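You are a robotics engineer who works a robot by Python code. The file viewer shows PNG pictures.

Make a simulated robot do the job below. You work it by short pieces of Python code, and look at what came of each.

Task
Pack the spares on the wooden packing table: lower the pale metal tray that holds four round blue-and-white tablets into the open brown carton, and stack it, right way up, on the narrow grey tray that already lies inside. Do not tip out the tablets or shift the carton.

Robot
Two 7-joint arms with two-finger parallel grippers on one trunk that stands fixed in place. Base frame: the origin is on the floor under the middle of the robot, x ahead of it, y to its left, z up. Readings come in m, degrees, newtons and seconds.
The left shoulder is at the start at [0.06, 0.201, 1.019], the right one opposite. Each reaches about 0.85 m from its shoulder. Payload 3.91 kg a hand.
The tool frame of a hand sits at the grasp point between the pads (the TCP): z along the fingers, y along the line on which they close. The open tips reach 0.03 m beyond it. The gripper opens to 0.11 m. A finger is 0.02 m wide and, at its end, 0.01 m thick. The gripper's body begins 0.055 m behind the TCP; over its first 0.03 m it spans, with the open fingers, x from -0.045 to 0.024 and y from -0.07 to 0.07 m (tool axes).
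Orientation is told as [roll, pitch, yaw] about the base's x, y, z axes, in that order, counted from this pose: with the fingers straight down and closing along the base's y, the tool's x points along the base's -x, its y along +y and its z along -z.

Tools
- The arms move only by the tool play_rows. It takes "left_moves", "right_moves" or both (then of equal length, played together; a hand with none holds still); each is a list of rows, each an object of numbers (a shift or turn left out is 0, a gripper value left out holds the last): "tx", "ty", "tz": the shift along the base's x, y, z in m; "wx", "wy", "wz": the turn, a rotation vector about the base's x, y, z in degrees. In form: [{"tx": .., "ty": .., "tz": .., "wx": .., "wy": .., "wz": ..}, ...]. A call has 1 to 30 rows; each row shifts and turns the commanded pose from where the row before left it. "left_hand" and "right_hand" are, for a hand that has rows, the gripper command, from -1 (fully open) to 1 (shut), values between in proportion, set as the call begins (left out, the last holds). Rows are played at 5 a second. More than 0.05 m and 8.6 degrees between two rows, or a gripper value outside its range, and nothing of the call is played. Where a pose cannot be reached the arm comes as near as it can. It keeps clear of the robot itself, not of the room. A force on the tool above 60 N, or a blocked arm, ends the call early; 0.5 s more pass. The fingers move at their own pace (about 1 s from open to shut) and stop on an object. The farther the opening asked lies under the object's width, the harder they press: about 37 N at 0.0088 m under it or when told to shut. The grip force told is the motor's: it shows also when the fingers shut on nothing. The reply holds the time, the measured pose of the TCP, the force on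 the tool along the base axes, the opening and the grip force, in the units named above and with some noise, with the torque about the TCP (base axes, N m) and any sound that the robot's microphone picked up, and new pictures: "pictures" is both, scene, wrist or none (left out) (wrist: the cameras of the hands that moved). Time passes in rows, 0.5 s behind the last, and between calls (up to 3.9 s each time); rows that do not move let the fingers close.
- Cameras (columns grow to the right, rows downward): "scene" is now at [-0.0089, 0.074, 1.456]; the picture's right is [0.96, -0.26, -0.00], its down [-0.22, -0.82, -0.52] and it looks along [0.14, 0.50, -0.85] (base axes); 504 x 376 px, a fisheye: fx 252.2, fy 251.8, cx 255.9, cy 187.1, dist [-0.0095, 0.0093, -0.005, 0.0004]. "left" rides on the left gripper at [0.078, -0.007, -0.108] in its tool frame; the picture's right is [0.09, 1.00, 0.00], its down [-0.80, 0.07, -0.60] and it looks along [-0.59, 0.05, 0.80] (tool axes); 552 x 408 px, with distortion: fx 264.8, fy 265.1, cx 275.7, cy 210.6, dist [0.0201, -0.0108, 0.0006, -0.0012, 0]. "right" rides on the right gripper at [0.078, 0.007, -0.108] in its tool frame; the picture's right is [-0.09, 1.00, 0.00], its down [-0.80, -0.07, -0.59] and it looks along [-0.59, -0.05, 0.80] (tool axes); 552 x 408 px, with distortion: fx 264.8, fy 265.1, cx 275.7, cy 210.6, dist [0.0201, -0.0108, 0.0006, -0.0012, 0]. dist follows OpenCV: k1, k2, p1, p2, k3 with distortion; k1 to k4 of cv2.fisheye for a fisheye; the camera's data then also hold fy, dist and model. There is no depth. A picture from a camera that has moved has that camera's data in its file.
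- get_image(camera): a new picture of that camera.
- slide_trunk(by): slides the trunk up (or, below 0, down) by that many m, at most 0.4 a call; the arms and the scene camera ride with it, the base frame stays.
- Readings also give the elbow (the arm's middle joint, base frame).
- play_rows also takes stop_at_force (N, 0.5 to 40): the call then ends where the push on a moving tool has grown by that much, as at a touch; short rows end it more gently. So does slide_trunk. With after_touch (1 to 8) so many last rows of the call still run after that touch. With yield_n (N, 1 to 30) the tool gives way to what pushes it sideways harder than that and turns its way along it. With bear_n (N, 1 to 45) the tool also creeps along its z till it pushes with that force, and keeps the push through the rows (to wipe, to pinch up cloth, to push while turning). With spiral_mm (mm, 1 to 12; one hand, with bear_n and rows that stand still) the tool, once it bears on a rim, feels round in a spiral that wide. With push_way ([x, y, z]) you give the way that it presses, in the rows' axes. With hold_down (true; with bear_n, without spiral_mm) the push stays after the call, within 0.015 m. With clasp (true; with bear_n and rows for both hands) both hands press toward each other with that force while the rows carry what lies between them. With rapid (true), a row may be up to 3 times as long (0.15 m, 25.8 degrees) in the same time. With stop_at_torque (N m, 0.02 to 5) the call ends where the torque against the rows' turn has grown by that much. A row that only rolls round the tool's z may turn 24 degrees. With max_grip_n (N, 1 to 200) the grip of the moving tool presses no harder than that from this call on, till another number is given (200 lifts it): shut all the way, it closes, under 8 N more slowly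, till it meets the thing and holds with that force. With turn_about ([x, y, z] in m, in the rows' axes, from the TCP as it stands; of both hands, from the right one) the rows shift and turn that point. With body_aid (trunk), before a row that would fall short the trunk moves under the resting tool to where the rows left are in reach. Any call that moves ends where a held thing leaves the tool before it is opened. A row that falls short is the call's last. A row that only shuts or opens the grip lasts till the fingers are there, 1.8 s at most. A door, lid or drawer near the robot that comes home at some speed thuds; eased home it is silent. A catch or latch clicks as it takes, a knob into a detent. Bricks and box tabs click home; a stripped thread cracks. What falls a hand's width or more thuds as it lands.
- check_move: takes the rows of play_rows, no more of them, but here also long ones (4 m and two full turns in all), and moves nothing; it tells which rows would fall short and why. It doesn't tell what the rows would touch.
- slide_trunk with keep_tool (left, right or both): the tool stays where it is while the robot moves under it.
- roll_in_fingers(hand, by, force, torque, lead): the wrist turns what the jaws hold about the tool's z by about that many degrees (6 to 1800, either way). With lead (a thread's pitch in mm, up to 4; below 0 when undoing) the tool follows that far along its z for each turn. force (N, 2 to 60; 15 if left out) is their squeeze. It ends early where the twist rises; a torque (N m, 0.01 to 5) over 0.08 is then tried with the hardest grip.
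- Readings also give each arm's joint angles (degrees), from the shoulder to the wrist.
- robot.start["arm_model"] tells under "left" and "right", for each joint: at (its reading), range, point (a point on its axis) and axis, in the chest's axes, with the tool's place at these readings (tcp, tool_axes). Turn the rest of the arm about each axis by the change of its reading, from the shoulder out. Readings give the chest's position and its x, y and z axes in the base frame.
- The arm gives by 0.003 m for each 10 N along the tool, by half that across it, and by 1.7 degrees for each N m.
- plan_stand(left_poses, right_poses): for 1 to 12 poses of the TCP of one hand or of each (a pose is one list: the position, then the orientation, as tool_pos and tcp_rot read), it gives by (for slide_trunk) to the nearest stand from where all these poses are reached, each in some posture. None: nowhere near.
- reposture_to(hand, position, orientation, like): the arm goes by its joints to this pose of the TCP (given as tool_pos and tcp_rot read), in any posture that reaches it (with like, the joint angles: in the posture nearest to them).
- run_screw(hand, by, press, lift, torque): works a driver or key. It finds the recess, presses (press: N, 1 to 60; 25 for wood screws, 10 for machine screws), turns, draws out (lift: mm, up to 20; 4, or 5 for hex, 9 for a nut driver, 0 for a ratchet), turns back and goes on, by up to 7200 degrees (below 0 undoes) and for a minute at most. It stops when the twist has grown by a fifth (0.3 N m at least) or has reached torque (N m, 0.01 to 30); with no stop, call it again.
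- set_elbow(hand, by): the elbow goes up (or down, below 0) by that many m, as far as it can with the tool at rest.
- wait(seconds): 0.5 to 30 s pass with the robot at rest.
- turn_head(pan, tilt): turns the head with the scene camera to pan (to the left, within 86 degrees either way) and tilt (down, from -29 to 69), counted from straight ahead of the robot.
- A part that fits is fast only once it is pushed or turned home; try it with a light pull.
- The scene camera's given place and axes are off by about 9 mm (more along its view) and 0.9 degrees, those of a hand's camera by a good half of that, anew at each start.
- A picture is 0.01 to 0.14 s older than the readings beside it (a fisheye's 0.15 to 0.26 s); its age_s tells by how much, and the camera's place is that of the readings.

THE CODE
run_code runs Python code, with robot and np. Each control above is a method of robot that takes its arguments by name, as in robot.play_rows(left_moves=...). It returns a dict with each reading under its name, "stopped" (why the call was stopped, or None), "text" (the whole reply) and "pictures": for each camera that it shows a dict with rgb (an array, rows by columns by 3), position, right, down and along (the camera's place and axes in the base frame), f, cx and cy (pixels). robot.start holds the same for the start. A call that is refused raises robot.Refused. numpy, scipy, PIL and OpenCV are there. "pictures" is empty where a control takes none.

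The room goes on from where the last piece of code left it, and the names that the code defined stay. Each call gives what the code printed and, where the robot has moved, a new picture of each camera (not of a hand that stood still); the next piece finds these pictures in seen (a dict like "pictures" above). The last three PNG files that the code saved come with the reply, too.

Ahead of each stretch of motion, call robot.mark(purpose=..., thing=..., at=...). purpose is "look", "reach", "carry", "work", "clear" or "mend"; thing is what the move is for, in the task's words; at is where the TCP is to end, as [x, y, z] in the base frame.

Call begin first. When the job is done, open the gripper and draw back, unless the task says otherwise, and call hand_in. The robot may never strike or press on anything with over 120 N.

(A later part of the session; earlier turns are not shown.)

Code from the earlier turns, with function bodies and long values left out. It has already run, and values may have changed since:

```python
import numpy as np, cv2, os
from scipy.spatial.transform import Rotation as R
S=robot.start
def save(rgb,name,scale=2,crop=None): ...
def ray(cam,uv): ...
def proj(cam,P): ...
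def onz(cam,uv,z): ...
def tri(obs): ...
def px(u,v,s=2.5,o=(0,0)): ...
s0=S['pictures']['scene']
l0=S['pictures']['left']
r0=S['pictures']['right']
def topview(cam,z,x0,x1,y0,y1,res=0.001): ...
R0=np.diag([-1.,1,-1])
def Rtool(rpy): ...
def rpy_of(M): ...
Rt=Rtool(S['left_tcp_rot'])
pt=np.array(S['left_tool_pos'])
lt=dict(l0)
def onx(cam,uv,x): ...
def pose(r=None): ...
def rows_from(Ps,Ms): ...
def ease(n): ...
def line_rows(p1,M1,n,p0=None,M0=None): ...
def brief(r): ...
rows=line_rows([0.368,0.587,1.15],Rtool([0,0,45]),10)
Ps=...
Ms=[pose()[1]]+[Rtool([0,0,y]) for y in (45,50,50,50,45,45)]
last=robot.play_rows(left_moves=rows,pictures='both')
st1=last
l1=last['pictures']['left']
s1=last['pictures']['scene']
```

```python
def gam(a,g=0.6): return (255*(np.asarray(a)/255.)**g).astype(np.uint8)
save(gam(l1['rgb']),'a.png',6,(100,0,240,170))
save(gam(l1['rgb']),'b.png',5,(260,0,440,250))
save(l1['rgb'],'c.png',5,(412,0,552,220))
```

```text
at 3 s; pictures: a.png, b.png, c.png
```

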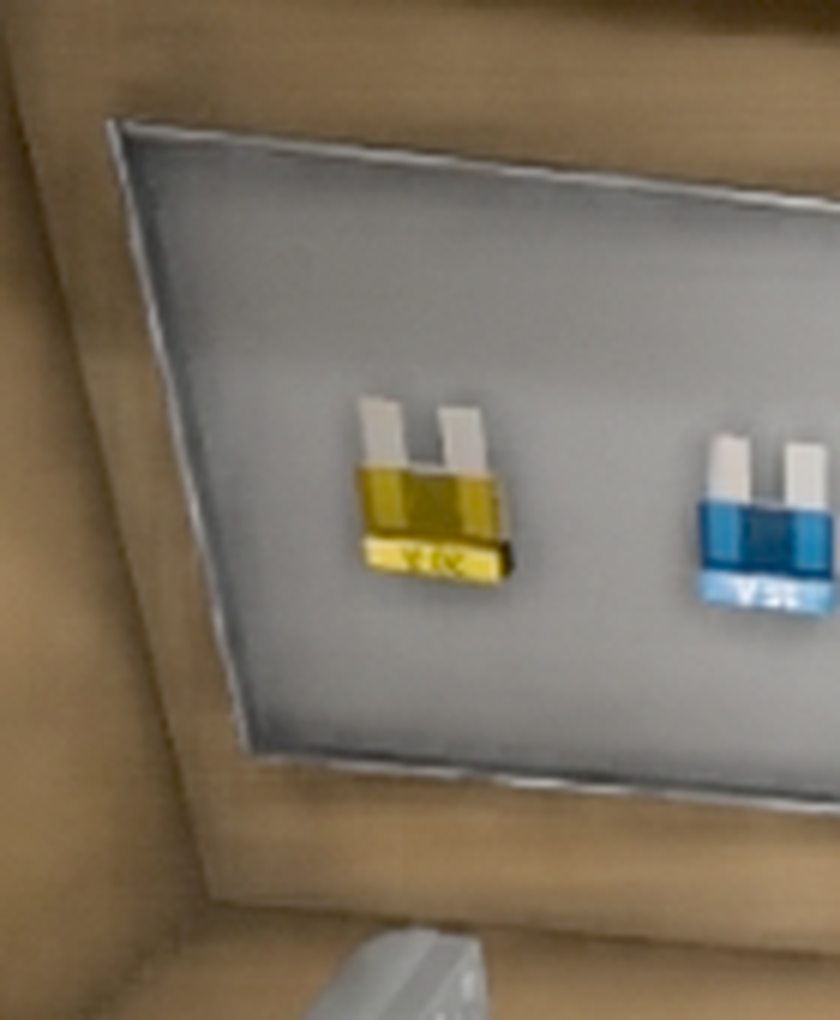

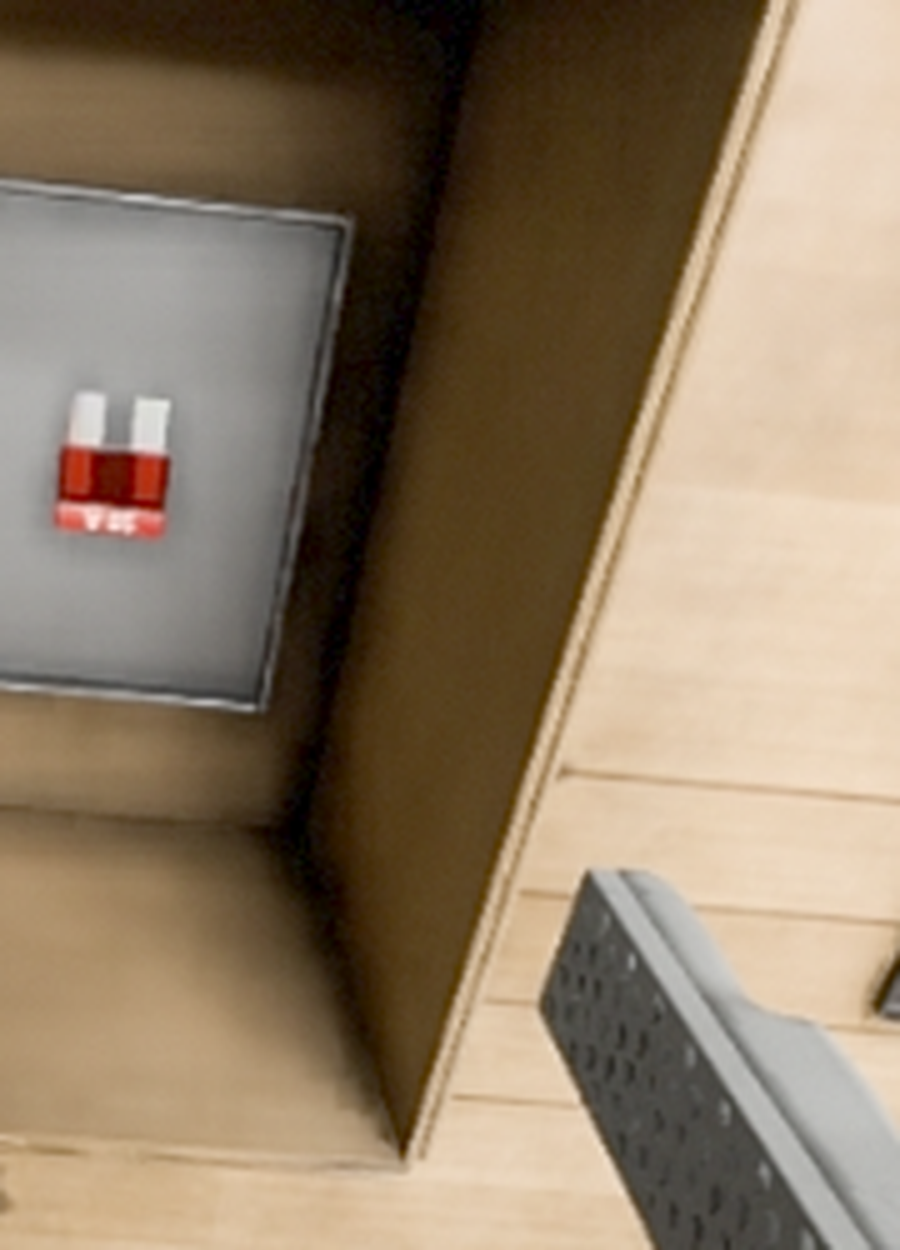

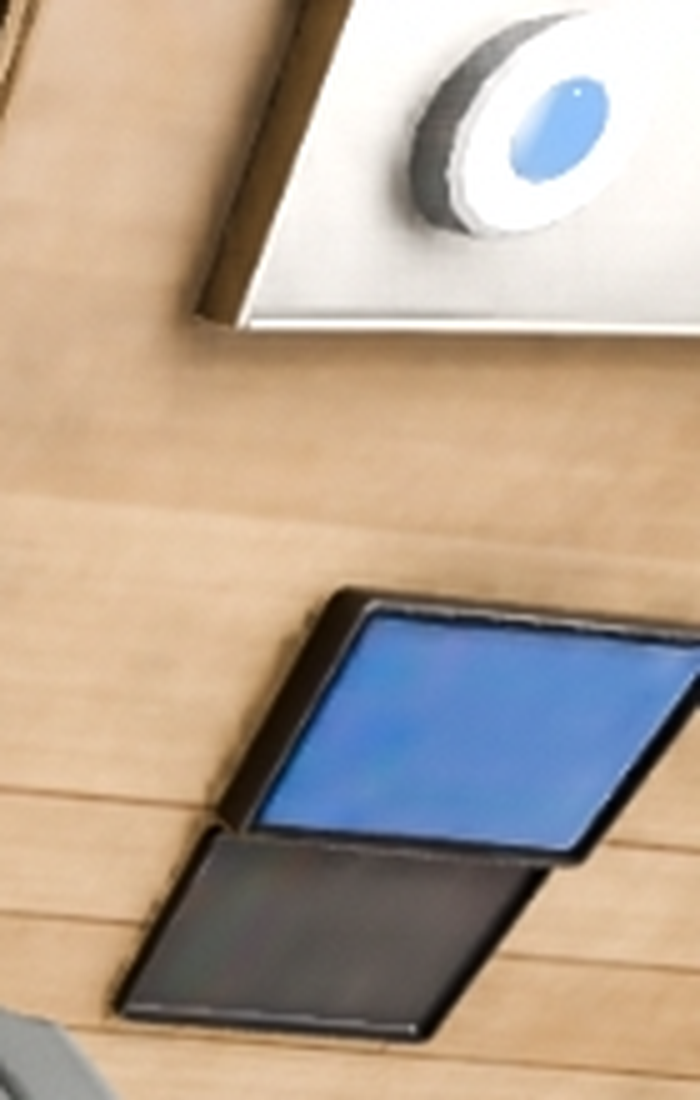

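```python
save(s1['rgb'],'d.png',10,(175,60,275,150))
```

```text
at 3 s; pictures: d.png
```

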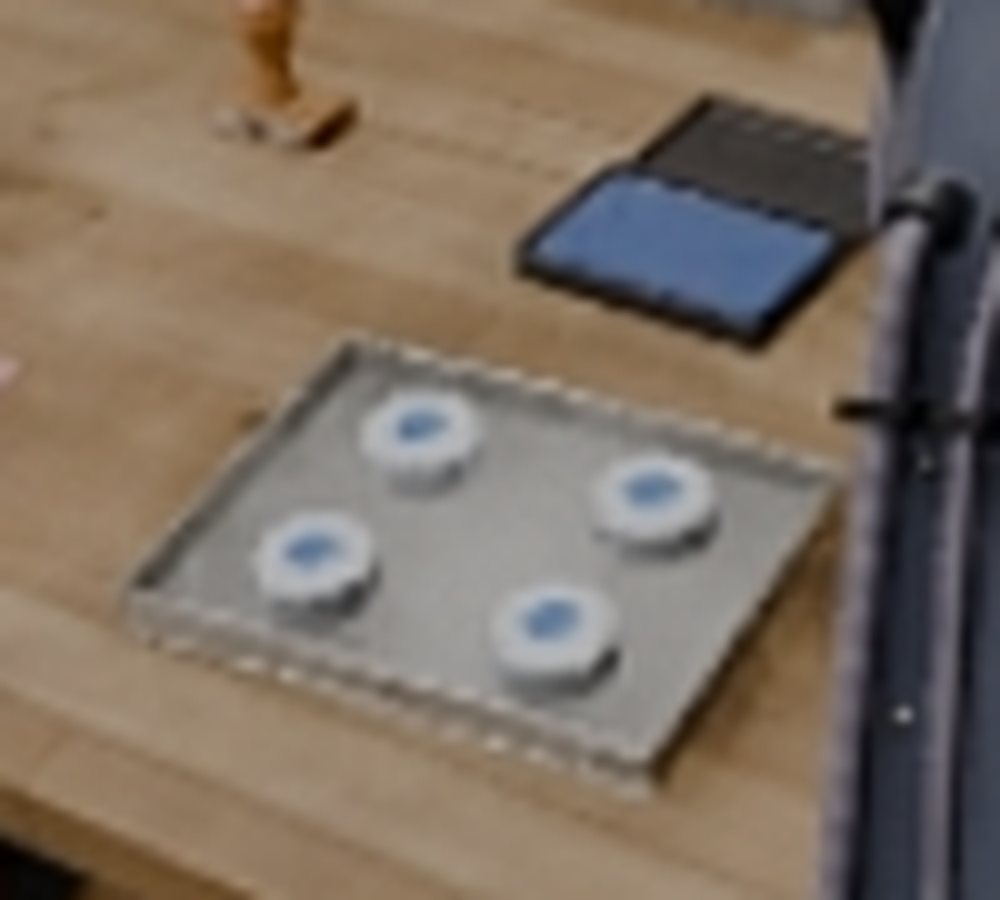

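```python
from scipy.optimize import least_squares
P0=dict(zt=0.888,cx=0.416,cy=0.553,ca=44.5,cL=0.275,cW=0.19,cz=1.035,gx=0.416,gy=0.553,ga=44.5,gL=0.22,gW=0.12,gz=0.91,tx=0.06,ty=0.71,ta=50,tL=0.2,tW=0.147,tz=0.906)
for c in 'ls':
    for i in range(6): P0[c+str(i)]=0.
def uv_(a): a=np.radians(a); return np.array([np.sin(a),-np.cos(a),0]),np.array([np.cos(a),np.sin(a),0])
def cor(k,su,sv,z=None,grow=0):
    def f(p):
        u,v=uv_(p[k+'a']); zz=p[k+'z'] if z is None else p['zt']+z
        return np.array([p[k+'x'],p[k+'y'],zz])+su*u*(p[k+'L']/2+grow)+sv*v*(p[k+'W']/2+grow)
    return f
def fix(cam,p):
    c='s' if cam['model']=='fisheye' else 'l'
    M=np.stack([cam['right'],cam['down'],cam['along']],1)
    M2=M@R.from_rotvec([p[c+'0'],p[c+'1'],p[c+'2']],degrees=True).as_matrix()
    o=dict(cam);o['position']=cam['position']+M@np.array([p[c+'3'],p[c+'4'],p[c+'5']])
    o['right'],o['down'],o['along']=M2.T
    return o
OBS=[];LIN=[]
def free(name,obs,table=False):
    P,_=tri([(c,u) for c,u in obs])
    P0[name+'X']=P[0];P0[name+'Y']=P[1]
    if not table:P0[name+'Z']=P[2]
    for c,u in obs: OBS.append((name,c,u,lambda p:np.array([p[name+'X'],p[name+'Y'],p['zt'] if table else p[name+'Z']]),0.6))
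A=lambda u,v:px(u,v,6,(100,0));B=lambda u,v:px(u,v,5,(260,0));C=lambda u,v:px(u,v,5,(412,0));D=lambda u,v:px(u,v,10,(175,60))
S0C=lambda u,v:px(u,v,6,(250,40));L0C=lambda u,v:px(u,v,5,(340,0));L0D=lambda u,v:px(u,v,6,(250,140))
free('k1',[(l0,L0C(217,757)),(s0,S0C(160,492))],True)
free('k2',[(l0,px(655,320)),(s0,S0C(245,758))],True)
free('k3',[(l0,px(578,476)),(s0,S0C(485,785))],True)
free('tab1',[(l0,L0C(680,420)),(l1,C(558,130)),(s1,D(653,488))])
free('tab2',[(l0,L0C(557,175)),(s1,D(552,620))])
free('ink1',[(l0,L0C(866,686)),(l1,C(373,614)),(s1,D(752,324))])
free('ink2',[(l0,L0C(918,840)),(l1,C(256,825)),(s1,D(835,238))])
free('ink3',[(l0,L0C(945,982)),(l1,C(128,1008))])
free('ink4',[(l1,C(570,848)),(s1,D(622,174))])
OBS+= [('t++',l0,L0C(528,682),cor('t',1,1),.6),('t++',l1,C(240,330),cor('t',1,1),.6),('t++',s1,D(842,472),cor('t',1,1),.8),
('t++b',l1,C(197,318),cor('t',1,1,0),.6),('t+-',l0,L0C(236,218),cor('t',1,-1),.8),('t+-',s1,D(650,765),cor('t',1,-1),.8),('t--',s1,D(125,595),cor('t',-1,-1),.8),('t-+',s1,D(350,336),cor('t',-1,1),.8),
('c--',l0,L0D(705,543),cor('c',-1,-1),.6),('c-+',l1,B(403,1152),cor('c',-1,1),.6),('c++',l1,px(172,529),cor('c',1,1),.8),
('c++f',l1,A(212,900),cor('c',1,1,0.004),.8),('c-+f',l1,B(298,832),cor('c',-1,1,0.004),1.5),
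('c-+',s0,S0C(418,148),cor('c',-1,1,None,0.002),.8),('c++',s0,S0C(908,347),cor('c',1,1,None,0.002),.8),('c+-',s0,S0C(866,577),cor('c',1,-1,None,0.002),.8),
('c--b',s0,S0C(236,565),cor('c',-1,-1,0,0.004),.8),('c+-b',s0,S0C(748,787),cor('c',1,-1,0,0.004),1.),('c--b',l0,L0D(533,126),cor('c',-1,-1,0,0.004),.6),
('g+-',l1,A(108,120),cor('g',1,-1),.6),('g++',l1,A(245,758),cor('g',1,1),.6),('g--',l1,B(354,216),cor('g',-1,-1),.6),('g-+',l1,B(265,712),cor('g',-1,1),.6)]
LIN+=[('gfar',l0,L0D(445,745),cor('g',1,1),cor('g',-1,1),.6),('gfar',l0,L0D(730,597),cor('g',1,1),cor('g',-1,1),.6),
('cnear',l0,L0D(320,745),cor('c',1,-1),cor('c',-1,-1),.6),('cleft',l0,L0D(895,780),cor('c',-1,1),cor('c',-1,-1),.6),
('cleft',l1,B(768,0),cor('c',-1,1),cor('c',-1,-1),.6),('cright',l1,px(0,165),cor('c',1,1),cor('c',1,-1),1.),
('cfloor',l0,L0D(780,652),cor('c',1,1,0.004),cor('c',-1,1,0.004),.6),('cfloor',l0,L0D(560,760),cor('c',1,1,0.004),cor('c',-1,1,0.004),.6),
('cfloorR',l1,A(20,130),cor('c',1,1,0.004),cor('c',1,-1,0.004),.8)]
def fit(verbose=True):
    keys=list(P0)
    def res(x,det=False):
        p=dict(zip(keys,x));out=[];names=[]
        for n,c,u,f,s in OBS:
            e=(proj(fix(c,p),f(p))[0]-u);out+=list(e/s);names.append((n,e.round(1)))
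        for n,c,u,f,g,s in LIN:
            cc=fix(c,p);nn=np.cross(f(p)-cc['position'],g(p)-cc['position']);nn/=np.linalg.norm(nn)
            e=ray(cc,u)@nn*c['f'];out.append(e/s);names.append((n,round(e,1)))
        for i in range(3):
            out+=[p['l%d'%i]/0.35,p['l%d'%(i+3)]/0.003,p['s%d'%i]/0.6,p['s%d'%(i+3)]/0.006]
        return names if det else np.array(out)
    sol=least_squares(res,[P0[k] for k in keys],x_scale='jac',loss='soft_l1',f_scale=2)
    sd=np.sqrt(np.diag(np.linalg.inv(sol.jac.T@sol.jac)))
    if verbose:
        print('; '.join('%s %.4f±%.4f'%(k,v,s) for k,v,s in list(zip(keys,sol.x,sd))[:30]));print(res(sol.x,True))
    return dict(zip(keys,sol.x))
F=fit()
print(F['tab1Z'],F['tab2Z'])
print(proj(fix(lt,F),[[0.01,-0.055,0.03],[-0.01,-0.055,0.03],[0.01,0.055,0.03],[-0.01,0.055,0.03]]),proj(lt,[[0.01,-0.055,0.03],[-0.01,-0.055,0.03],[0.01,0.055,0.03],[-0.01,0.055,0.03]]),px(449,392),px(458,465),B(587,872),B(540,1005))
```

```text
zt 0.8871±0.0044; cx 0.4118±0.0025; cy 0.5445±0.0022; ca 44.9323±0.3058; cL 0.2785±0.0025; cW 0.1980±0.0016; cz 1.0434±0.0035; gx 0.4115±0.0026; gy 0.5447±0.0022; ga 45.0152±0.3060; gL 0.2359±0.0027; gW 0.1175±0.0016; gz 0.9013±0.0049; tx 0.0596±0.0014; ty 0.7076±0.0015; ta 49.9853±0.4036; tL 0.1941±0.0031; tW 0.1499±0.0014; tz 0.9049±0.0043; l0 0.2351±0.1789; l1 0.1895±0.2108; l2 -0.0832±0.2424; l3 -0.0017±0.0023; l4 0.0005±0.0022; l5 -0.0004±0.0025; s0 0.1644±0.2959; s1 0.4892±0.3030; s2 0.3017±0.2827; s3 -0.0014±0.0044; s4 -0.0004±0.0046
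[('k1', array([0. , 0.1])), ('k1', array([-0.1,  0.2])), ('k2', array([0., 0.])), ('k2', array([-0.,  0.])), ('k3', array([-0.1,  0.1])), ('k3', array([-0.2, -0.1])), ('tab1', array([-0.3,  0. ])), ('tab1', array([0.3, 0.3])), ('tab1', array([0. , 0.4])), ('tab2', array([ 0., -0.])), ('tab2', array([0.2, 0. ])), ('ink1', array([-0. , -0.2])), ('ink1', array([0. , 0.1])), ('ink1', array([ 0.5, -0.3])), ('ink2', array([ 0. , -0.1])), ('ink2', array([0., 0.])), ('ink2', array([0.4, 0. ])), ('ink3', array([-0.2, -0.1])), ('ink3', array([0.1, 0.2])), ('ink4', array([-0., -0.])), ('ink4', array([-0.1, -0.2])), ('t++', array([-0. ,  0.2])), ('t++', array([-0.1, -0.1])), ('t++', array([ 0.8, -0.3])), ('t++b', array([0.4, 0. ])), ('t+-', array([0.1, 0.2])), ('t+-', array([-0.3, -0.2])), ('t--', array([-0.6,  0.3])), ('t-+', array([0.5, 0.2])), ('c--', array([-0.4, -0.1])), ('c-+', array([-0. ,  0.4])), ('c++', array([ 0., -0.])), ('c++f', array([-1., -0.])), ('c-+f', array([ 1.5, -0.4])), ('c-+', array([-0.3, -0.4])), ('c++', array([-0.1, -0.5])), ('c+-', array([ 0.1, -0. ])), ('c--b', array([-0.5,  0. ])), ('c+-b', array([-0.9,  0.9])), ('c--b', array([ 0.7, -0.6])), ('g+-', array([-0.1, -0.2])), ('g++', array([0.1, 0.3])), ('g--', array([-0. ,  0.3])), ('g-+', array([-0. , -0.3])), ('gfar', np.float64(-0.1)), ('gfar', np.float64(0.1)), ('cnear', np.float64(-0.7)), ('cleft', np.float64(-0.2)), ('cleft', np.float64(0.8)), ('cright', np.float64(-1.2)), ('cfloor', np.float64(0.4)), ('cfloor', np.float64(0.1)), ('cfloorR', np.float64(-0.0))]
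0.9064722084340787 0.9084247710113413
[[181.8187 152.8165]
 [185.6846 183.7416]
 [373.5287 169.3735]
 [363.6199 197.96  ]] [[179.2929 152.5679]
 [183.5001 183.5162]
 [371.7886 168.7746]
 [362.027  197.4492]] (179.3, 156.5) (182.9, 185.7) (377.0, 174.0) (367.6, 200.6)
at 3 s; pictures: none, as the robot has not moved
```

```python
def rect_tool(cam,pt,Rt,axis,val,a0,a1,z0=-0.2,z1=0.05,res=0.00025):
    aa=np.arange(a0,a1,res);zz=np.arange(z0,z1,res);Aa,Z=np.meshgrid(aa,zz)
    P=np.zeros((Aa.size,3));P[:,axis]=val;P[:,1-axis]=Aa.ravel();P[:,2]=Z.ravel()
    uv=proj(cam,P@Rt.T+pt).astype(np.float32)
    im=cv2.remap(gam(cam['rgb'],0.55),uv[:,0].reshape(Z.shape),uv[:,1].reshape(Z.shape),cv2.INTER_CUBIC)
    ov=im.copy()
    for a in np.arange(np.ceil(a0*50)/50,a1,0.02):
        i=int(round((a-a0)/res));cv2.line(ov,(i,0),(i,im.shape[0]),(0,255,0),1);cv2.putText(ov,'%.2f'%a,(i+2,12),0,.45,(255,0,0))
    for z in np.arange(np.ceil(z0*50)/50,z1,0.02):
        j=int(round((z-z0)/res));cv2.line(ov,(0,j),(im.shape[1],j),(0,255,0),1);cv2.putText(ov,'%.2f'%z,(2,j-2),0,.45,(255,0,0))
    return cv2.addWeighted(im,.4,ov,.6,0)
pr=np.array(S['right_tool_pos']);Rr=Rtool(S['right_tcp_rot'])
save(rect_tool(fix(s0,F),pr,Rr,0,0.02,-0.1,0.1),'a.png',1)
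save(rect_tool(fix(s0,F),np.array(S['left_tool_pos']),Rtool(S['left_tcp_rot']),1,-0.06,-0.1,0.12),'b.png',1)
save(rect_tool(fix(s1,F),*pose(st1),0,0.02,-0.1,0.1),'c.png',1)
```

```text
at 3 s; pictures: a.png, b.png, c.png
```

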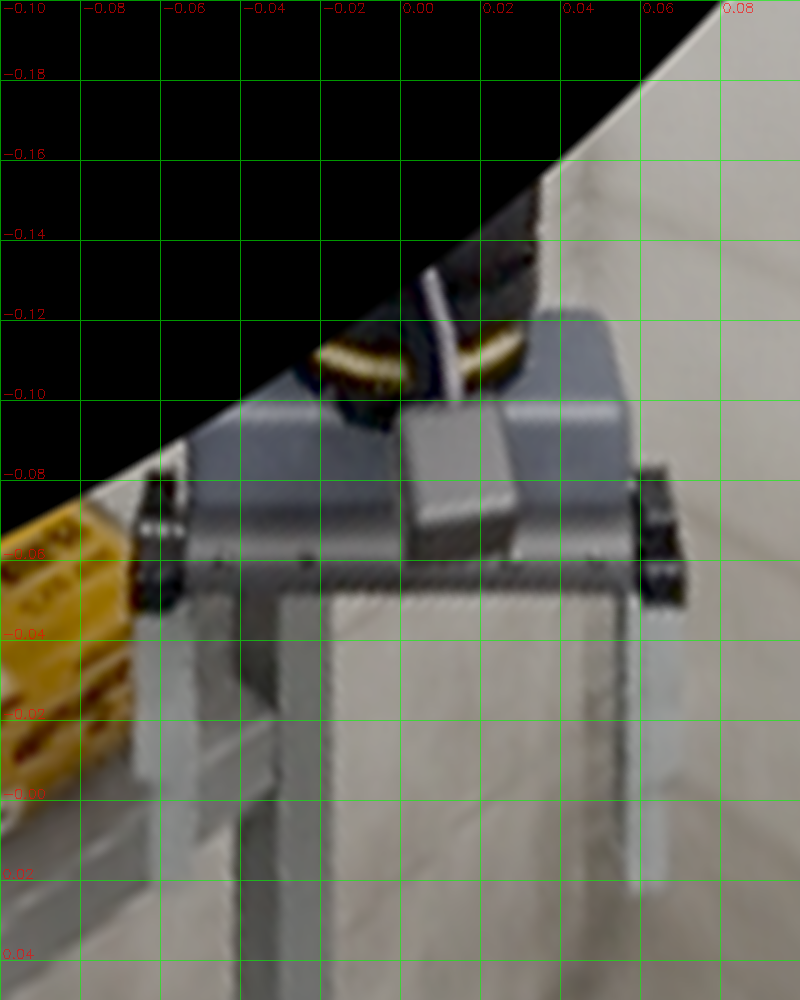

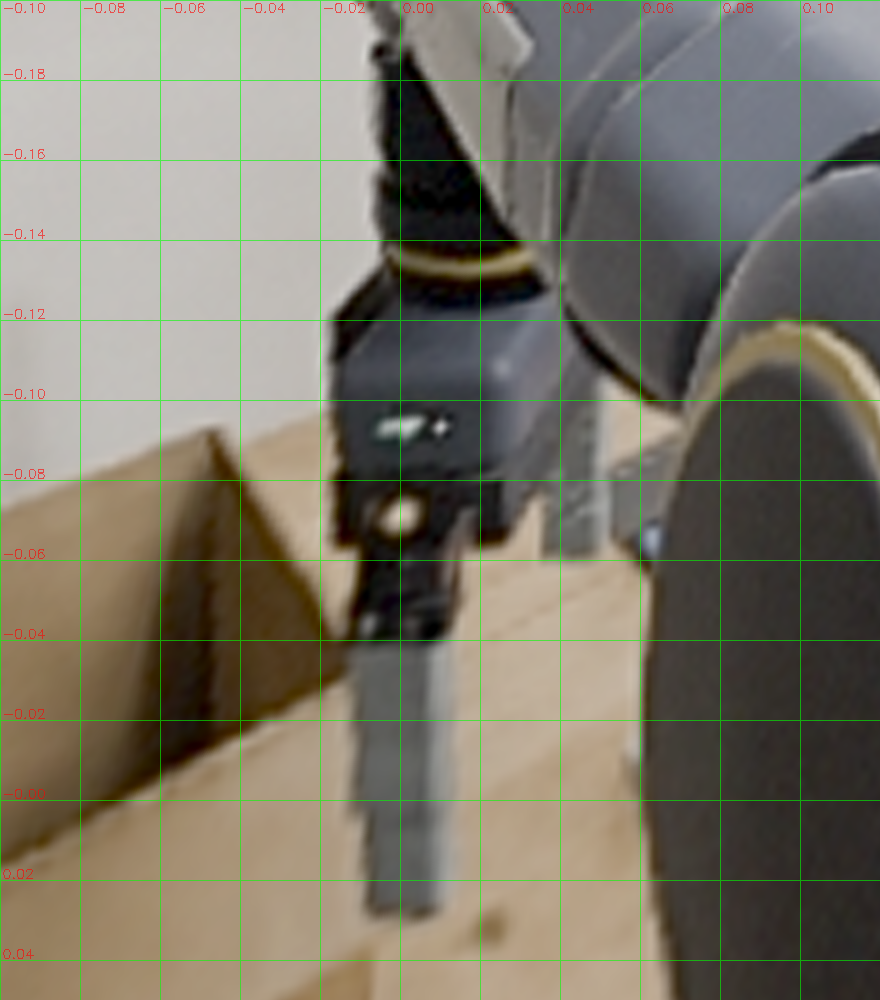

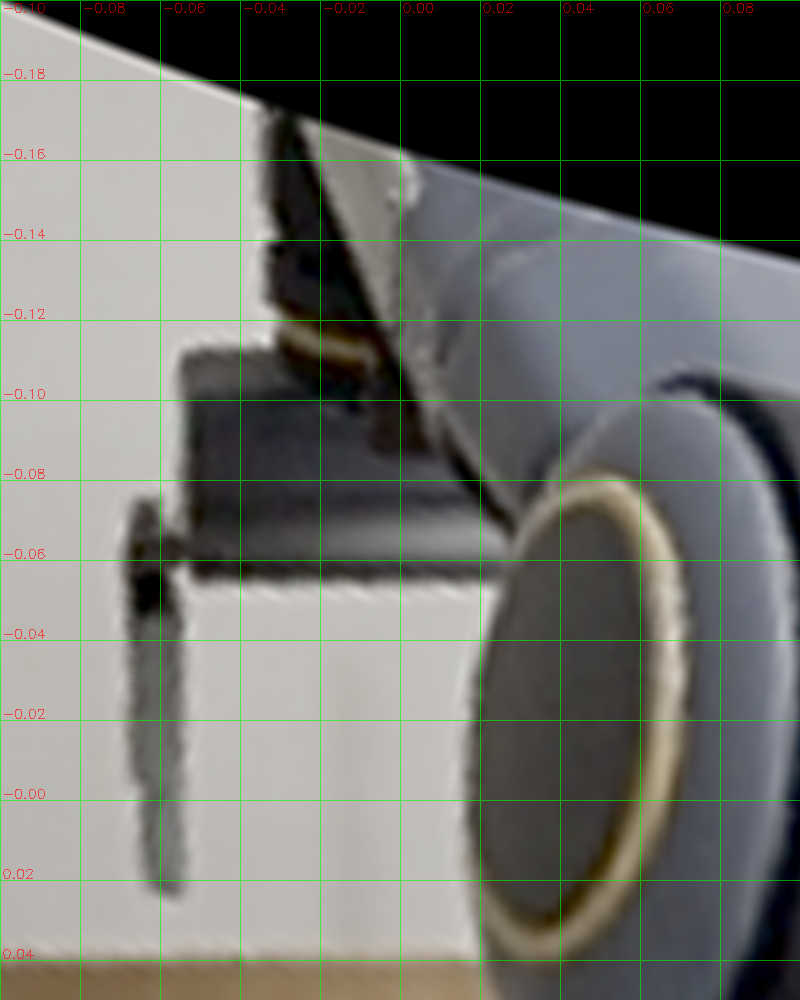

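```python
from math import comb
TIP=np.array([0,0,0.026])
def bez_rows(ctrl,M1,n,p0=None,M0=None,rot_span=(0,1)):
    if p0 is None: p0,M0=pose()
    Cc=np.array([p0]+[np.array(c) for c in ctrl]);k=len(Cc)-1
    t=np.linspace(0,1,400);cur=sum(comb(k,i)*((1-t)**(k-i)*t**i)[:,None]*Cc[i] for i in range(k+1))
    L=np.r_[0,np.cumsum(np.linalg.norm(np.diff(cur,axis=0),axis=1))]
    s=ease(n);Ps=[np.array([np.interp(q*L[-1],L,cur[:,j]) for j in range(3)]) for q in s]
    w=R.from_matrix(M1@M0.T).as_rotvec()
    sr=np.clip((s-rot_span[0])/(rot_span[1]-rot_span[0]),0,1)
    return rows_from(Ps,[R.from_rotvec(w*q).as_matrix()@M0 for q in sr]),np.array(Ps)
Mg=Rtool([0,7,F['ta']])
tu,tv=uv_(F['ta'])
wall=cor('t',1,0,None,-0.001)(F)
tipg=np.array([wall[0],wall[1],F['zt']+0.005])
pg=tipg-Mg@TIP
pre=pg+[0,0,0.045]
print(wall,pg,pre)
rows,Ps=bez_rows([[0.17,0.64,1.16],[pre[0],pre[1],1.14],pre],Mg,15,rot_span=(0,0.8))
print(Ps)
ck=robot.check_move(left_moves=rows)['text'];print(ck)
if 'every row' in ck:
    robot.mark(purpose="reach",thing="pale metal tray with four tablets",at=[float(x) for x in pg])
    last=robot.play_rows(left_moves=rows,left_hand=0.5,pictures='both');brief(last)
    st2=last;l2=last['pictures']['left'];s2=last['pictures']['scene']
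    save(l2['rgb'],'l2.png',2.5)
```

```text
[0.1331 0.6458 0.9049] [0.1352 0.6483 0.9179] [0.1352 0.6483 0.9629]
[[0.3683 0.5875 1.1528]
 [0.3643 0.5886 1.1529]
 [0.3525 0.5917 1.1533]
 [0.3334 0.5967 1.1538]
 [0.3079 0.6035 1.154 ]
 [0.277  0.6116 1.1533]
 [0.2422 0.6207 1.1503]
 [0.2057 0.6302 1.142 ]
 [0.1726 0.6388 1.1229]
 [0.1512 0.6443 1.0916]
 [0.1414 0.6467 1.057 ]
 [0.1373 0.6477 1.0253]
 [0.1358 0.6481 0.9989]
 [0.1353 0.6482 0.9792]
 [0.1352 0.6482 0.967 ]
 [0.1352 0.6483 0.9629]]
every row is in reach
stopped None
clock 6.5
left_tool_pos [0.1333, 0.6482, 0.9602]
left_tcp_rot [0.2, 7.3, 50.0]
left_wrist_force [0.0, 0.1, -0.2]
left_torque [-0.01, 0.01, 0.02]
left_finger_gap 0.027
left_finger_force 0.0
left_joint angles [73.7, 14.6, -3.9, 81.1, -7.3, 71.1, -25.0]
left_elbow [0.0833, 0.3929, 1.2965]
chest position [0.0006, 0.0016, 1.0201]
at 7 s; pictures: scene, left, l2.png
```

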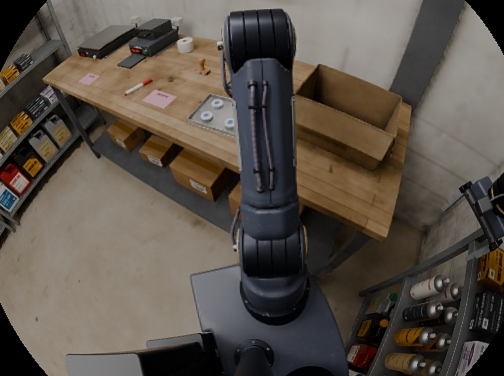

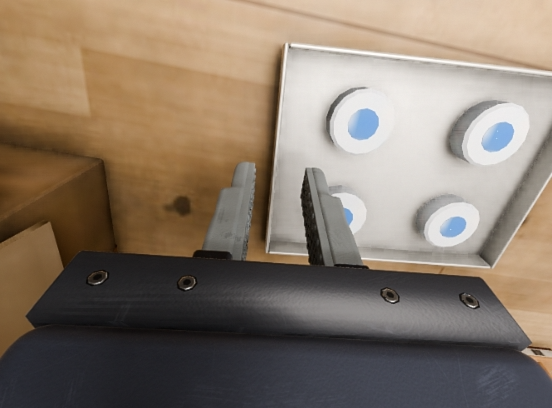

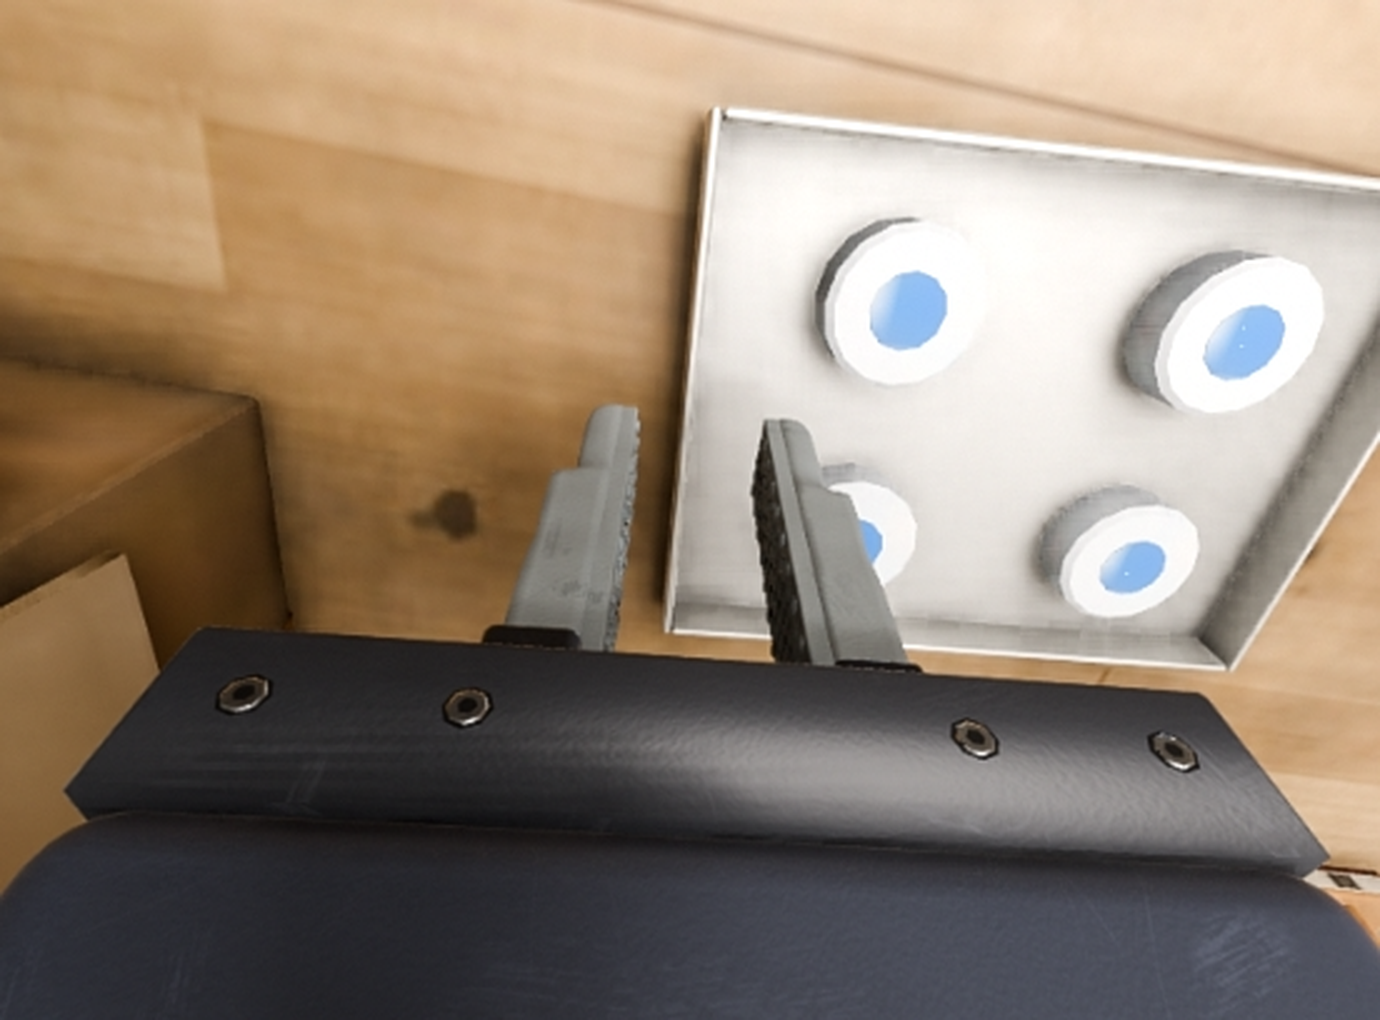

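```python
def fp(name,table=False): return lambda p:np.array([p[name+'X'],p[name+'Y'],p['zt'] if table else p[name+'Z']])
OBS+=[('2k1',l2,px(455,513),fp('k1',True),.8),('2t+-',l2,px(713,107),cor('t',1,-1),.6),('2t++',l2,px(665,633),cor('t',1,1),.6),('2t-+',l2,px(1233,671),cor('t',-1,1),.6),
('2tab2',l2,px(908,310),fp('tab2'),.6),('2c--b',l2,px(258,399),cor('c',-1,-1,0,0.004),.8)]
LIN+=[('2tn',l2,px(1378,177),cor('t',1,-1),cor('t',-1,-1),.6),('2tl',l2,px(1378,440),cor('t',-1,1),cor('t',-1,-1),.6)]
free('plank',[(l2,px(226,290)),(l0,L0D(452,48))],True)
free('tab3',[(l2,px(1243,342)),(s1,D(313,550))]);free('tab4',[(l2,px(1132,568)),(s1,D(420,426))])
# finger tip corners, tool-fixed
P0['ftz']=0.025;P0['ftx']=0.01
def ft(st,sx,sy):
    pp,MM=pose(st);g=st['left_finger_gap']/2
    return lambda p:pp+MM@np.array([sx*p['ftx'],sy*g,p['ftz']])
OBS+=[('f',l1,px(449,392),ft(st1,1,-1),1),('f',l1,px(458,465),ft(st1,-1,-1),1),('f',l1,B(587,872),ft(st1,1,1),1),('f',l1,B(540,1005),ft(st1,-1,1),1),('f',l2,px(638,407),ft(st2,1,-1),1),('f',l2,px(765,420),ft(st2,1,1),1),('f',l2,px(751,488),ft(st2,-1,1),1)]
F=fit();print(F['ftz'],F['ftx'])
wall=cor('t',1,0,None,-0.001)(F);p,M=pose();print(wall,p+M@[0,0,F['ftz']],M.T@(wall-p))
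```

```text
zt 0.8776±0.0039; cx 0.4136±0.0010; cy 0.5450±0.0008; ca 45.0443±0.1825; cL 0.2802±0.0011; cW 0.1981±0.0008; cz 1.0347±0.0037; gx 0.4127±0.0010; gy 0.5449±0.0007; ga 45.0404±0.2024; gL 0.2368±0.0019; gW 0.1179±0.0013; gz 0.8925±0.0047; tx 0.0608±0.0005; ty 0.7095±0.0006; ta 49.9833±0.1660; tL 0.1959±0.0010; tW 0.1470±0.0007; tz 0.8962±0.0040; l0 0.1709±0.1310; l1 0.0683±0.1177; l2 -0.1784±0.1133; l3 -0.0013±0.0005; l4 -0.0040±0.0019; l5 0.0060±0.0030; s0 -0.0292±0.2868; s1 0.4639±0.2848; s2 0.3167±0.1984; s3 -0.0000±0.0042; s4 0.0020±0.0038
[('k1', array([0.1, 0.2])), ('k1', array([-0.2,  0.3])), ('k2', array([0.1, 0. ])), ('k2', array([-0. ,  0.2])), ('k3', array([-0. ,  0.1])), ('k3', array([-0.1,  0. ])), ('tab1', array([-0.1,  0.1])), ('tab1', array([0.2, 0.1])), ('tab1', array([-0. ,  0.4])), ('tab2', array([-0.1,  0.3])), ('tab2', array([0.2, 0.4])), ('ink1', array([ 0.1, -0.2])), ('ink1', array([-0.1, -0.1])), ('ink1', array([ 0.5, -0.3])), ('ink2', array([ 0.2, -0. ])), ('ink2', array([-0.1, -0.2])), ('ink2', array([ 0.3, -0. ])), ('ink3', array([0., 0.])), ('ink3', array([-0., -0.])), ('ink4', array([-0.1, -0.1])), ('ink4', array([-0.2, -0.3])), ('t++', array([0.2, 0.4])), ('t++', array([-0.5, -0. ])), ('t++', array([ 0.8, -0.3])), ('t++b', array([-0.2,  0.1])), ('t+-', array([1.8, 2.7])), ('t+-', array([ 0.2, -0.9])), ('t--', array([-0.4, -0.4])), ('t-+', array([ 0.1, -0. ])), ('c--', array([-0.1, -0. ])), ('c-+', array([-0.2,  0.4])), ('c++', array([ 0.1, -0. ])), ('c++f', array([-0.8,  0. ])), ('c-+f', array([ 1.6, -0.5])), ('c-+', array([-0.6, -0.5])), ('c++', array([-0.2, -0.5])), ('c+-', array([0.1, 0. ])), ('c--b', array([-0.7, -0. ])), ('c+-b', array([-0.9,  0.8])), ('c--b', array([ 1.2, -0.7])), ('g+-', array([-0.1, -0.2])), ('g++', array([0.2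, 0.2])), ('g--', array([-0. ,  0.3])), ('g-+', array([-0. , -0.3])), ('2k1', array([ 0. , -0.1])), ('2t+-', array([ 0.3, -0.7])), ('2t++', array([ 0.3, -0.1])), ('2t-+', array([ 0.1, -0.6])), ('2tab2', array([ 0.3, -0. ])), ('2c--b', array([-0.2, -0.3])), ('plank', array([-0.4, -0. ])), ('plank', array([ 1.3, -0.4])), ('tab3', array([0.1, 0. ])), ('tab3', array([0.2, 0.3])), ('tab4', array([0., 0.])), ('tab4', array([0.1, 0.2])), ('f', array([-0.3,  3.7])), ('f', array([-0.1,  2.3])), ('f', array([-4.3,  2.3])), ('f', array([-3.9,  1.4])), ('f', array([ 3.2, -1.1])), ('f', array([-0.4, -2.3])), ('f', array([ 0.6, -2.8])), ('gfar', np.float64(-0.1)), ('gfar', np.float64(0.1)), ('cnear', np.float64(-0.8)), ('cleft', np.float64(-0.5)), ('cleft', np.float64(1.3)), ('cright', np.float64(-0.9)), ('cfloor', np.float64(0.5)), ('cfloor', np.float64(0.2)), ('cfloorR', np.float64(0.1)), ('2tn', np.float64(-0.3)), ('2tl', np.float64(0.1))]
0.0360071412748147 0.009036282499571856
[0.1351 0.6472 0.8962] [0.1303 0.6448 0.9245] [-0.0085 -0.0022  0.0634]
at 7 s; pictures: none, as the robot has not moved
```

```python
OBS=[o for o in OBS if o[0]!='f' and not(o[0]=='t+-' and o[1] is l0)]
P0['ftg']=0.001
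def ft(st,sx,sy):
    pp,MM=pose(st);g=st['left_finger_gap']/2
    return lambda p:pp+MM@np.array([sx*p['ftx'],sy*(g+p['ftg']),p['ftz']])
OBS+=[('f',l1,px(449,392),ft(st1,1,-1),1),('f',l1,px(458,465),ft(st1,-1,-1),1),('f',l1,B(587,872),ft(st1,1,1),1),('f',l1,B(540,1005),ft(st1,-1,1),1),('f',l2,px(638,407),ft(st2,1,-1),1),('f',l2,px(765,420),ft(st2,1,1),1),('f',l2,px(751,488),ft(st2,-1,1),1)]
F=fit();print(F['ftz'],F['ftx'],F['ftg'])
wall=cor('t',1,0,None,-0.001)(F);p,M=pose();print(wall,p+M@[0,0,F['ftz']],M.T@(wall-p))
```

```text
zt 0.8826±0.0031; cx 0.4129±0.0011; cy 0.5441±0.0009; ca 44.9270±0.1835; cL 0.2803±0.0011; cW 0.1981±0.0008; cz 1.0393±0.0030; gx 0.4122±0.0010; gy 0.5439±0.0008; ga 44.9281±0.2052; gL 0.2367±0.0019; gW 0.1179±0.0013; gz 0.8973±0.0040; tx 0.0609±0.0005; ty 0.7089±0.0006; ta 49.9201±0.1647; tL 0.1955±0.0010; tW 0.1468±0.0007; tz 0.9012±0.0032; l0 0.0844±0.1328; l1 -0.0448±0.1259; l2 -0.1153±0.1126; l3 -0.0010±0.0005; l4 -0.0025±0.0016; l5 0.0016±0.0024; s0 0.0499±0.2787; s1 0.5001±0.2859; s2 0.3674±0.1993; s3 -0.0008±0.0042; s4 0.0009±0.0037
[('k1', array([0. , 0.3])), ('k1', array([-0.2,  0.2])), ('k2', array([0. , 0.1])), ('k2', array([-0.1,  0.1])), ('k3', array([-0. ,  0.1])), ('k3', array([-0.1, -0. ])), ('tab1', array([-0.2,  0.1])), ('tab1', array([0.3, 0.2])), ('tab1', array([-0.1,  0.5])), ('tab2', array([-0.2,  0.5])), ('tab2', array([0.1, 0.4])), ('ink1', array([ 0.1, -0.2])), ('ink1', array([-0.1, -0.1])), ('ink1', array([ 0.4, -0.3])), ('ink2', array([ 0.2, -0. ])), ('ink2', array([-0.1, -0.1])), ('ink2', array([0.3, 0. ])), ('ink3', array([0., 0.])), ('ink3', array([-0., -0.])), ('ink4', array([-0.1, -0.1])), ('ink4', array([-0.1, -0.2])), ('t++', array([0.1, 0.7])), ('t++', array([-0.2, -0.1])), ('t++', array([ 0.8, -0.4])), ('t++b',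 array([ 0.1, -0. ])), ('t+-', array([ 0.2, -1. ])), ('t--', array([-0.3, -0.5])), ('t-+', array([ 0.2, -0. ])), ('c--', array([-0.3,  0.1])), ('c-+', array([-0.2,  0.4])), ('c++', array([ 0.2, -0.1])), ('c++f', array([-0.8, -0.1])), ('c-+f', array([ 1.8, -0.5])), ('c-+', array([-0.6, -0.5])), ('c++', array([-0. , -0.5])), ('c+-', array([0.2, 0. ])), ('c--b', array([-0.7, -0.1])), ('c+-b', array([-0.8,  0.8])), ('c--b', array([ 1.2, -0.6])), ('g+-', array([-0.2, -0.2])), ('g++', array([0.2, 0.2])), ('g--', array([0. , 0.3])), ('g-+', array([-0. , -0.3])), ('2k1', array([ 0.1, -0.1])), ('2t+-', array([ 0. , -0.2])), ('2t++', array([0.3, 0.1])), ('2t-+', array([ 0. , -0.5])), ('2tab2', array([ 0.4, -0. ])), ('2c--b', array([ 0.1, -0.3])), ('plank', array([-0.4, -0.1])), ('plank', array([ 1.2, -0.3])), ('tab3', array([0.1, 0. ])), ('tab3', array([0.2, 0.3])), ('tab4', array([0., 0.])), ('tab4', array([0.2, 0.2])), ('f', array([-1.1,  3.3])), ('f', array([-0.8,  1.7])), ('f', array([-3.6,  1.7])), ('f', array([-3.1,  0.7])), ('f', array([ 0.9, -1.6])), ('f', array([ 1.5, -2.5])), ('f', array([ 2.5, -3.3])), ('gfar', np.float64(-0.0)), ('gfar', np.float64(0.0)), ('cnear', np.float64(-0.7)), ('cleft', np.float64(-0.3)), ('cleft', np.float64(1.1)), ('cright', np.float64(-0.9)), ('cfloor', np.float64(0.5)), ('cfloor', np.float64(0.2)), ('cfloorR', np.float64(0.2)), ('2tn', np.float64(-0.4)), ('2tl', np.float64(0.1))]
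0.03421735452174879 0.009131926604600153 0.0014627786774534005
[0.1349 0.6467 0.9012] [0.1304 0.6449 0.9263] [-0.0073 -0.0024  0.0585]
at 7 s; pictures: none, as the robot has not moved
```

```python
for st in (S,st1,st2):
    p,M=pose(st);c=st['pictures']['left'];print(M.T@(c['position']-p),M.T@c['along'],M.T@c['right'], 'tcp by cam - reading', c['position']-M@[0.078,-0.007,-0.108]-p)
OBS=[o for o in OBS if o[0]!='f']
lt['position']=np.array([0.078,-0.007,-0.108])
def ft(g,sx,sy): return lambda p:np.array([sx*0.0095,sy*(g/2+p['ftg']),p['ftz']])
P0.pop('ftx')
OBS+=[('f',lt,px(449,392),ft(.11,1,-1),1),('f',lt,px(458,465),ft(.11,-1,-1),1),('f',lt,B(587,872),ft(.11,1,1),1),('f',lt,B(540,1005),ft(.11,-1,1),1),('f',lt,px(638,407),ft(.0273,1,-1),1),('f',lt,px(765,420),ft(.0273,1,1),1),('f',lt,px(751,488),ft(.0273,-1,1),1)]
F=fit();print(F['ftz'],F['ftg'])
def cpose(st):
    p,M=pose(st);return st['pictures']['left']['position']-M@[0.078,-0.007,-0.108],M
wall=cor('t',1,0,None,-0.001)(F);p,M=cpose(st2);print(wall,p+M@[0,0,F['ftz']],M.T@(wall-p))
```

```text
[ 0.0765 -0.0067 -0.1085] [-0.5907  0.0514  0.8052] [0.0898 0.996  0.0023] tcp by cam - reading [0.0015 0.0003 0.0005]
[ 0.0789 -0.0062 -0.1065] [-0.5923  0.0523  0.8041] [ 0.0876  0.9961 -0.0003] tcp by cam - reading [-0.0012 -0.0001 -0.0015]
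[ 0.0767 -0.0083 -0.1083] [-0.5933  0.0527  0.8033] [ 0.0879  0.9961 -0.0005] tcp by cam - reading [0.0019 0.0002 0.0001]
zt 0.8813±0.0033; cx 0.4134±0.0010; cy 0.5449±0.0008; ca 45.0099±0.1791; cL 0.2802±0.0011; cW 0.1980±0.0008; cz 1.0381±0.0031; gx 0.4124±0.0010; gy 0.5446±0.0008; ga 45.0321±0.2002; gL 0.2365±0.0019; gW 0.1178±0.0013; gz 0.8964±0.0041; tx 0.0611±0.0005; ty 0.7091±0.0006; ta 50.0009±0.1627; tL 0.1952±0.0010; tW 0.1464±0.0007; tz 0.9005±0.0033; l0 0.1324±0.1298; l1 0.0647±0.1217; l2 -0.1721±0.1069; l3 -0.0013±0.0005; l4 -0.0023±0.0016; l5 0.0029±0.0025; s0 0.0457±0.2806; s1 0.4719±0.2846; s2 0.3205±0.1979; s3 -0.0002±0.0041; s4 0.0010±0.0037
[('k1', array([0.1, 0.3])), ('k1', array([-0.2,  0.2])), ('k2', array([0.1, 0.1])), ('k2', array([-0.1,  0.2])), ('k3', array([-0. ,  0.1])), ('k3', array([-0.1, -0. ])), ('tab1', array([-0.2,  0.1])), ('tab1', array([0.3, 0.2])), ('tab1', array([-0.1,  0.5])), ('tab2', array([-0.2,  0.5])), ('tab2', array([0.1, 0.5])), ('ink1', array([ 0.1, -0.2])), ('ink1', array([-0.1, -0.1])), ('ink1', array([ 0.4, -0.3])), ('ink2', array([ 0.1, -0. ])), ('ink2', array([-0.1, -0.1])), ('ink2', array([0.2, 0. ])), ('ink3', array([-0., -0.])), ('ink3', array([0., 0.])), ('ink4', array([-0.1, -0.1])), ('ink4', array([-0.1, -0.3])), ('t++', array([0.2, 0.6])), ('t++', array([-0.1, -0. ])), ('t++', array([ 0.8, -0.4])), ('t++b', array([-0.1, -0. ])), ('t+-', array([ 0.2, -1.1])), ('t--', array([-0.2, -0.5])), ('t-+', array([ 0.2, -0. ])), ('c--', array([-0.1,  0. ])), ('c-+', array([-0.2,  0.4])), ('c++', array([ 0.2, -0.1])), ('c++f', array([-0.9, -0. ])), ('c-+f', array([ 1.7, -0.4])), ('c-+', array([-0.6, -0.5])), ('c++', array([-0.1, -0.5])), ('c+-', array([0.2, 0. ])), ('c--b', array([-0.7, -0.1])), ('c+-b', array([-0.8,  0.8])),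 ('c--b', array([ 1.2, -0.6])), ('g+-', array([-0.1, -0.2])), ('g++', array([0.2, 0.2])), ('g--', array([0. , 0.3])), ('g-+', array([-0. , -0.3])), ('2k1', array([ 0.1, -0.2])), ('2t+-', array([ 0.1, -0.3])), ('2t++', array([0.3, 0. ])), ('2t-+', array([ 0.1, -0.6])), ('2tab2', array([ 0.4, -0. ])), ('2c--b', array([-0.2, -0.4])), ('plank', array([-0.4, -0.1])), ('plank', array([ 1.3, -0.3])), ('tab3', array([0.1, 0. ])), ('tab3', array([0.2, 0.3])), ('tab4', array([0., 0.])), ('tab4', array([0.1, 0.2])), ('f', array([0.2, 0.2])), ('f', array([0.4, 0.1])), ('f', array([-1. , -0.3])), ('f', array([-1.2, -0. ])), ('f', array([-1.6,  0.7])), ('f', array([0.3, 0. ])), ('f', array([1. , 0.4])), ('gfar', np.float64(-0.0)), ('gfar', np.float64(0.0)), ('cnear', np.float64(-0.7)), ('cleft', np.float64(-0.4)), ('cleft', np.float64(1.1)), ('cright', np.float64(-1.0)), ('cfloor', np.float64(0.5)), ('cfloor', np.float64(0.2)), ('cfloorR', np.float64(0.1)), ('2tn', np.float64(-0.4)), ('2tl', np.float64(0.1))]
0.03370408993918091 0.0015570726589562679
[0.1351 0.647  0.9005] [0.1323 0.6452 0.9269] [-0.0065 -0.001   0.0595]
at 7 s; pictures: none, as the robot has not moved
```

```python
def rel_rows(d,n,w=(0,0,0)):
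    s=np.diff(ease(n))
    return [dict(tx=float(d[0]*k),ty=float(d[1]*k),tz=float(d[2]*k),wx=float(w[0]*k),wy=float(w[1]*k),wz=float(w[2]*k)) for k in s]
robot.mark(purpose="reach",thing="pale metal tray with four tablets",at=[0.136,0.650,0.920])
last=robot.play_rows(left_moves=rel_rows([0.0026,0.0018,-0.040],8),stop_at_force=3,pictures='wrist');brief(last)
st3=last;l3=last['pictures']['left']
save(l3['rgb'],'l3.png',2.5)
p,M=cpose(st3);print(p+M@[0,0,F['ftz']],M.T@(wall-p))
```

```text
stopped None
clock 8.9
left_tool_pos [0.1368, 0.6488, 0.9215]
left_tcp_rot [0.3, 7.3, 49.9]
left_wrist_force [-0.5, -0.7, -0.9]
left_torque [0.02, -0.03, 0.01]
left_finger_gap 0.027
left_finger_force 0.0
left_joint angles [73.7, 18.2, -4.3, 83.2, -7.1, 65.4, -24.6]
left_elbow [0.0918, 0.4083, 1.2872]
chest position [0.0006, 0.0017, 1.02]
[0.1344 0.6447 0.8873] [-0.0005  0.0011  0.0203]
at 9 s; pictures: scene, left, l3.png
```

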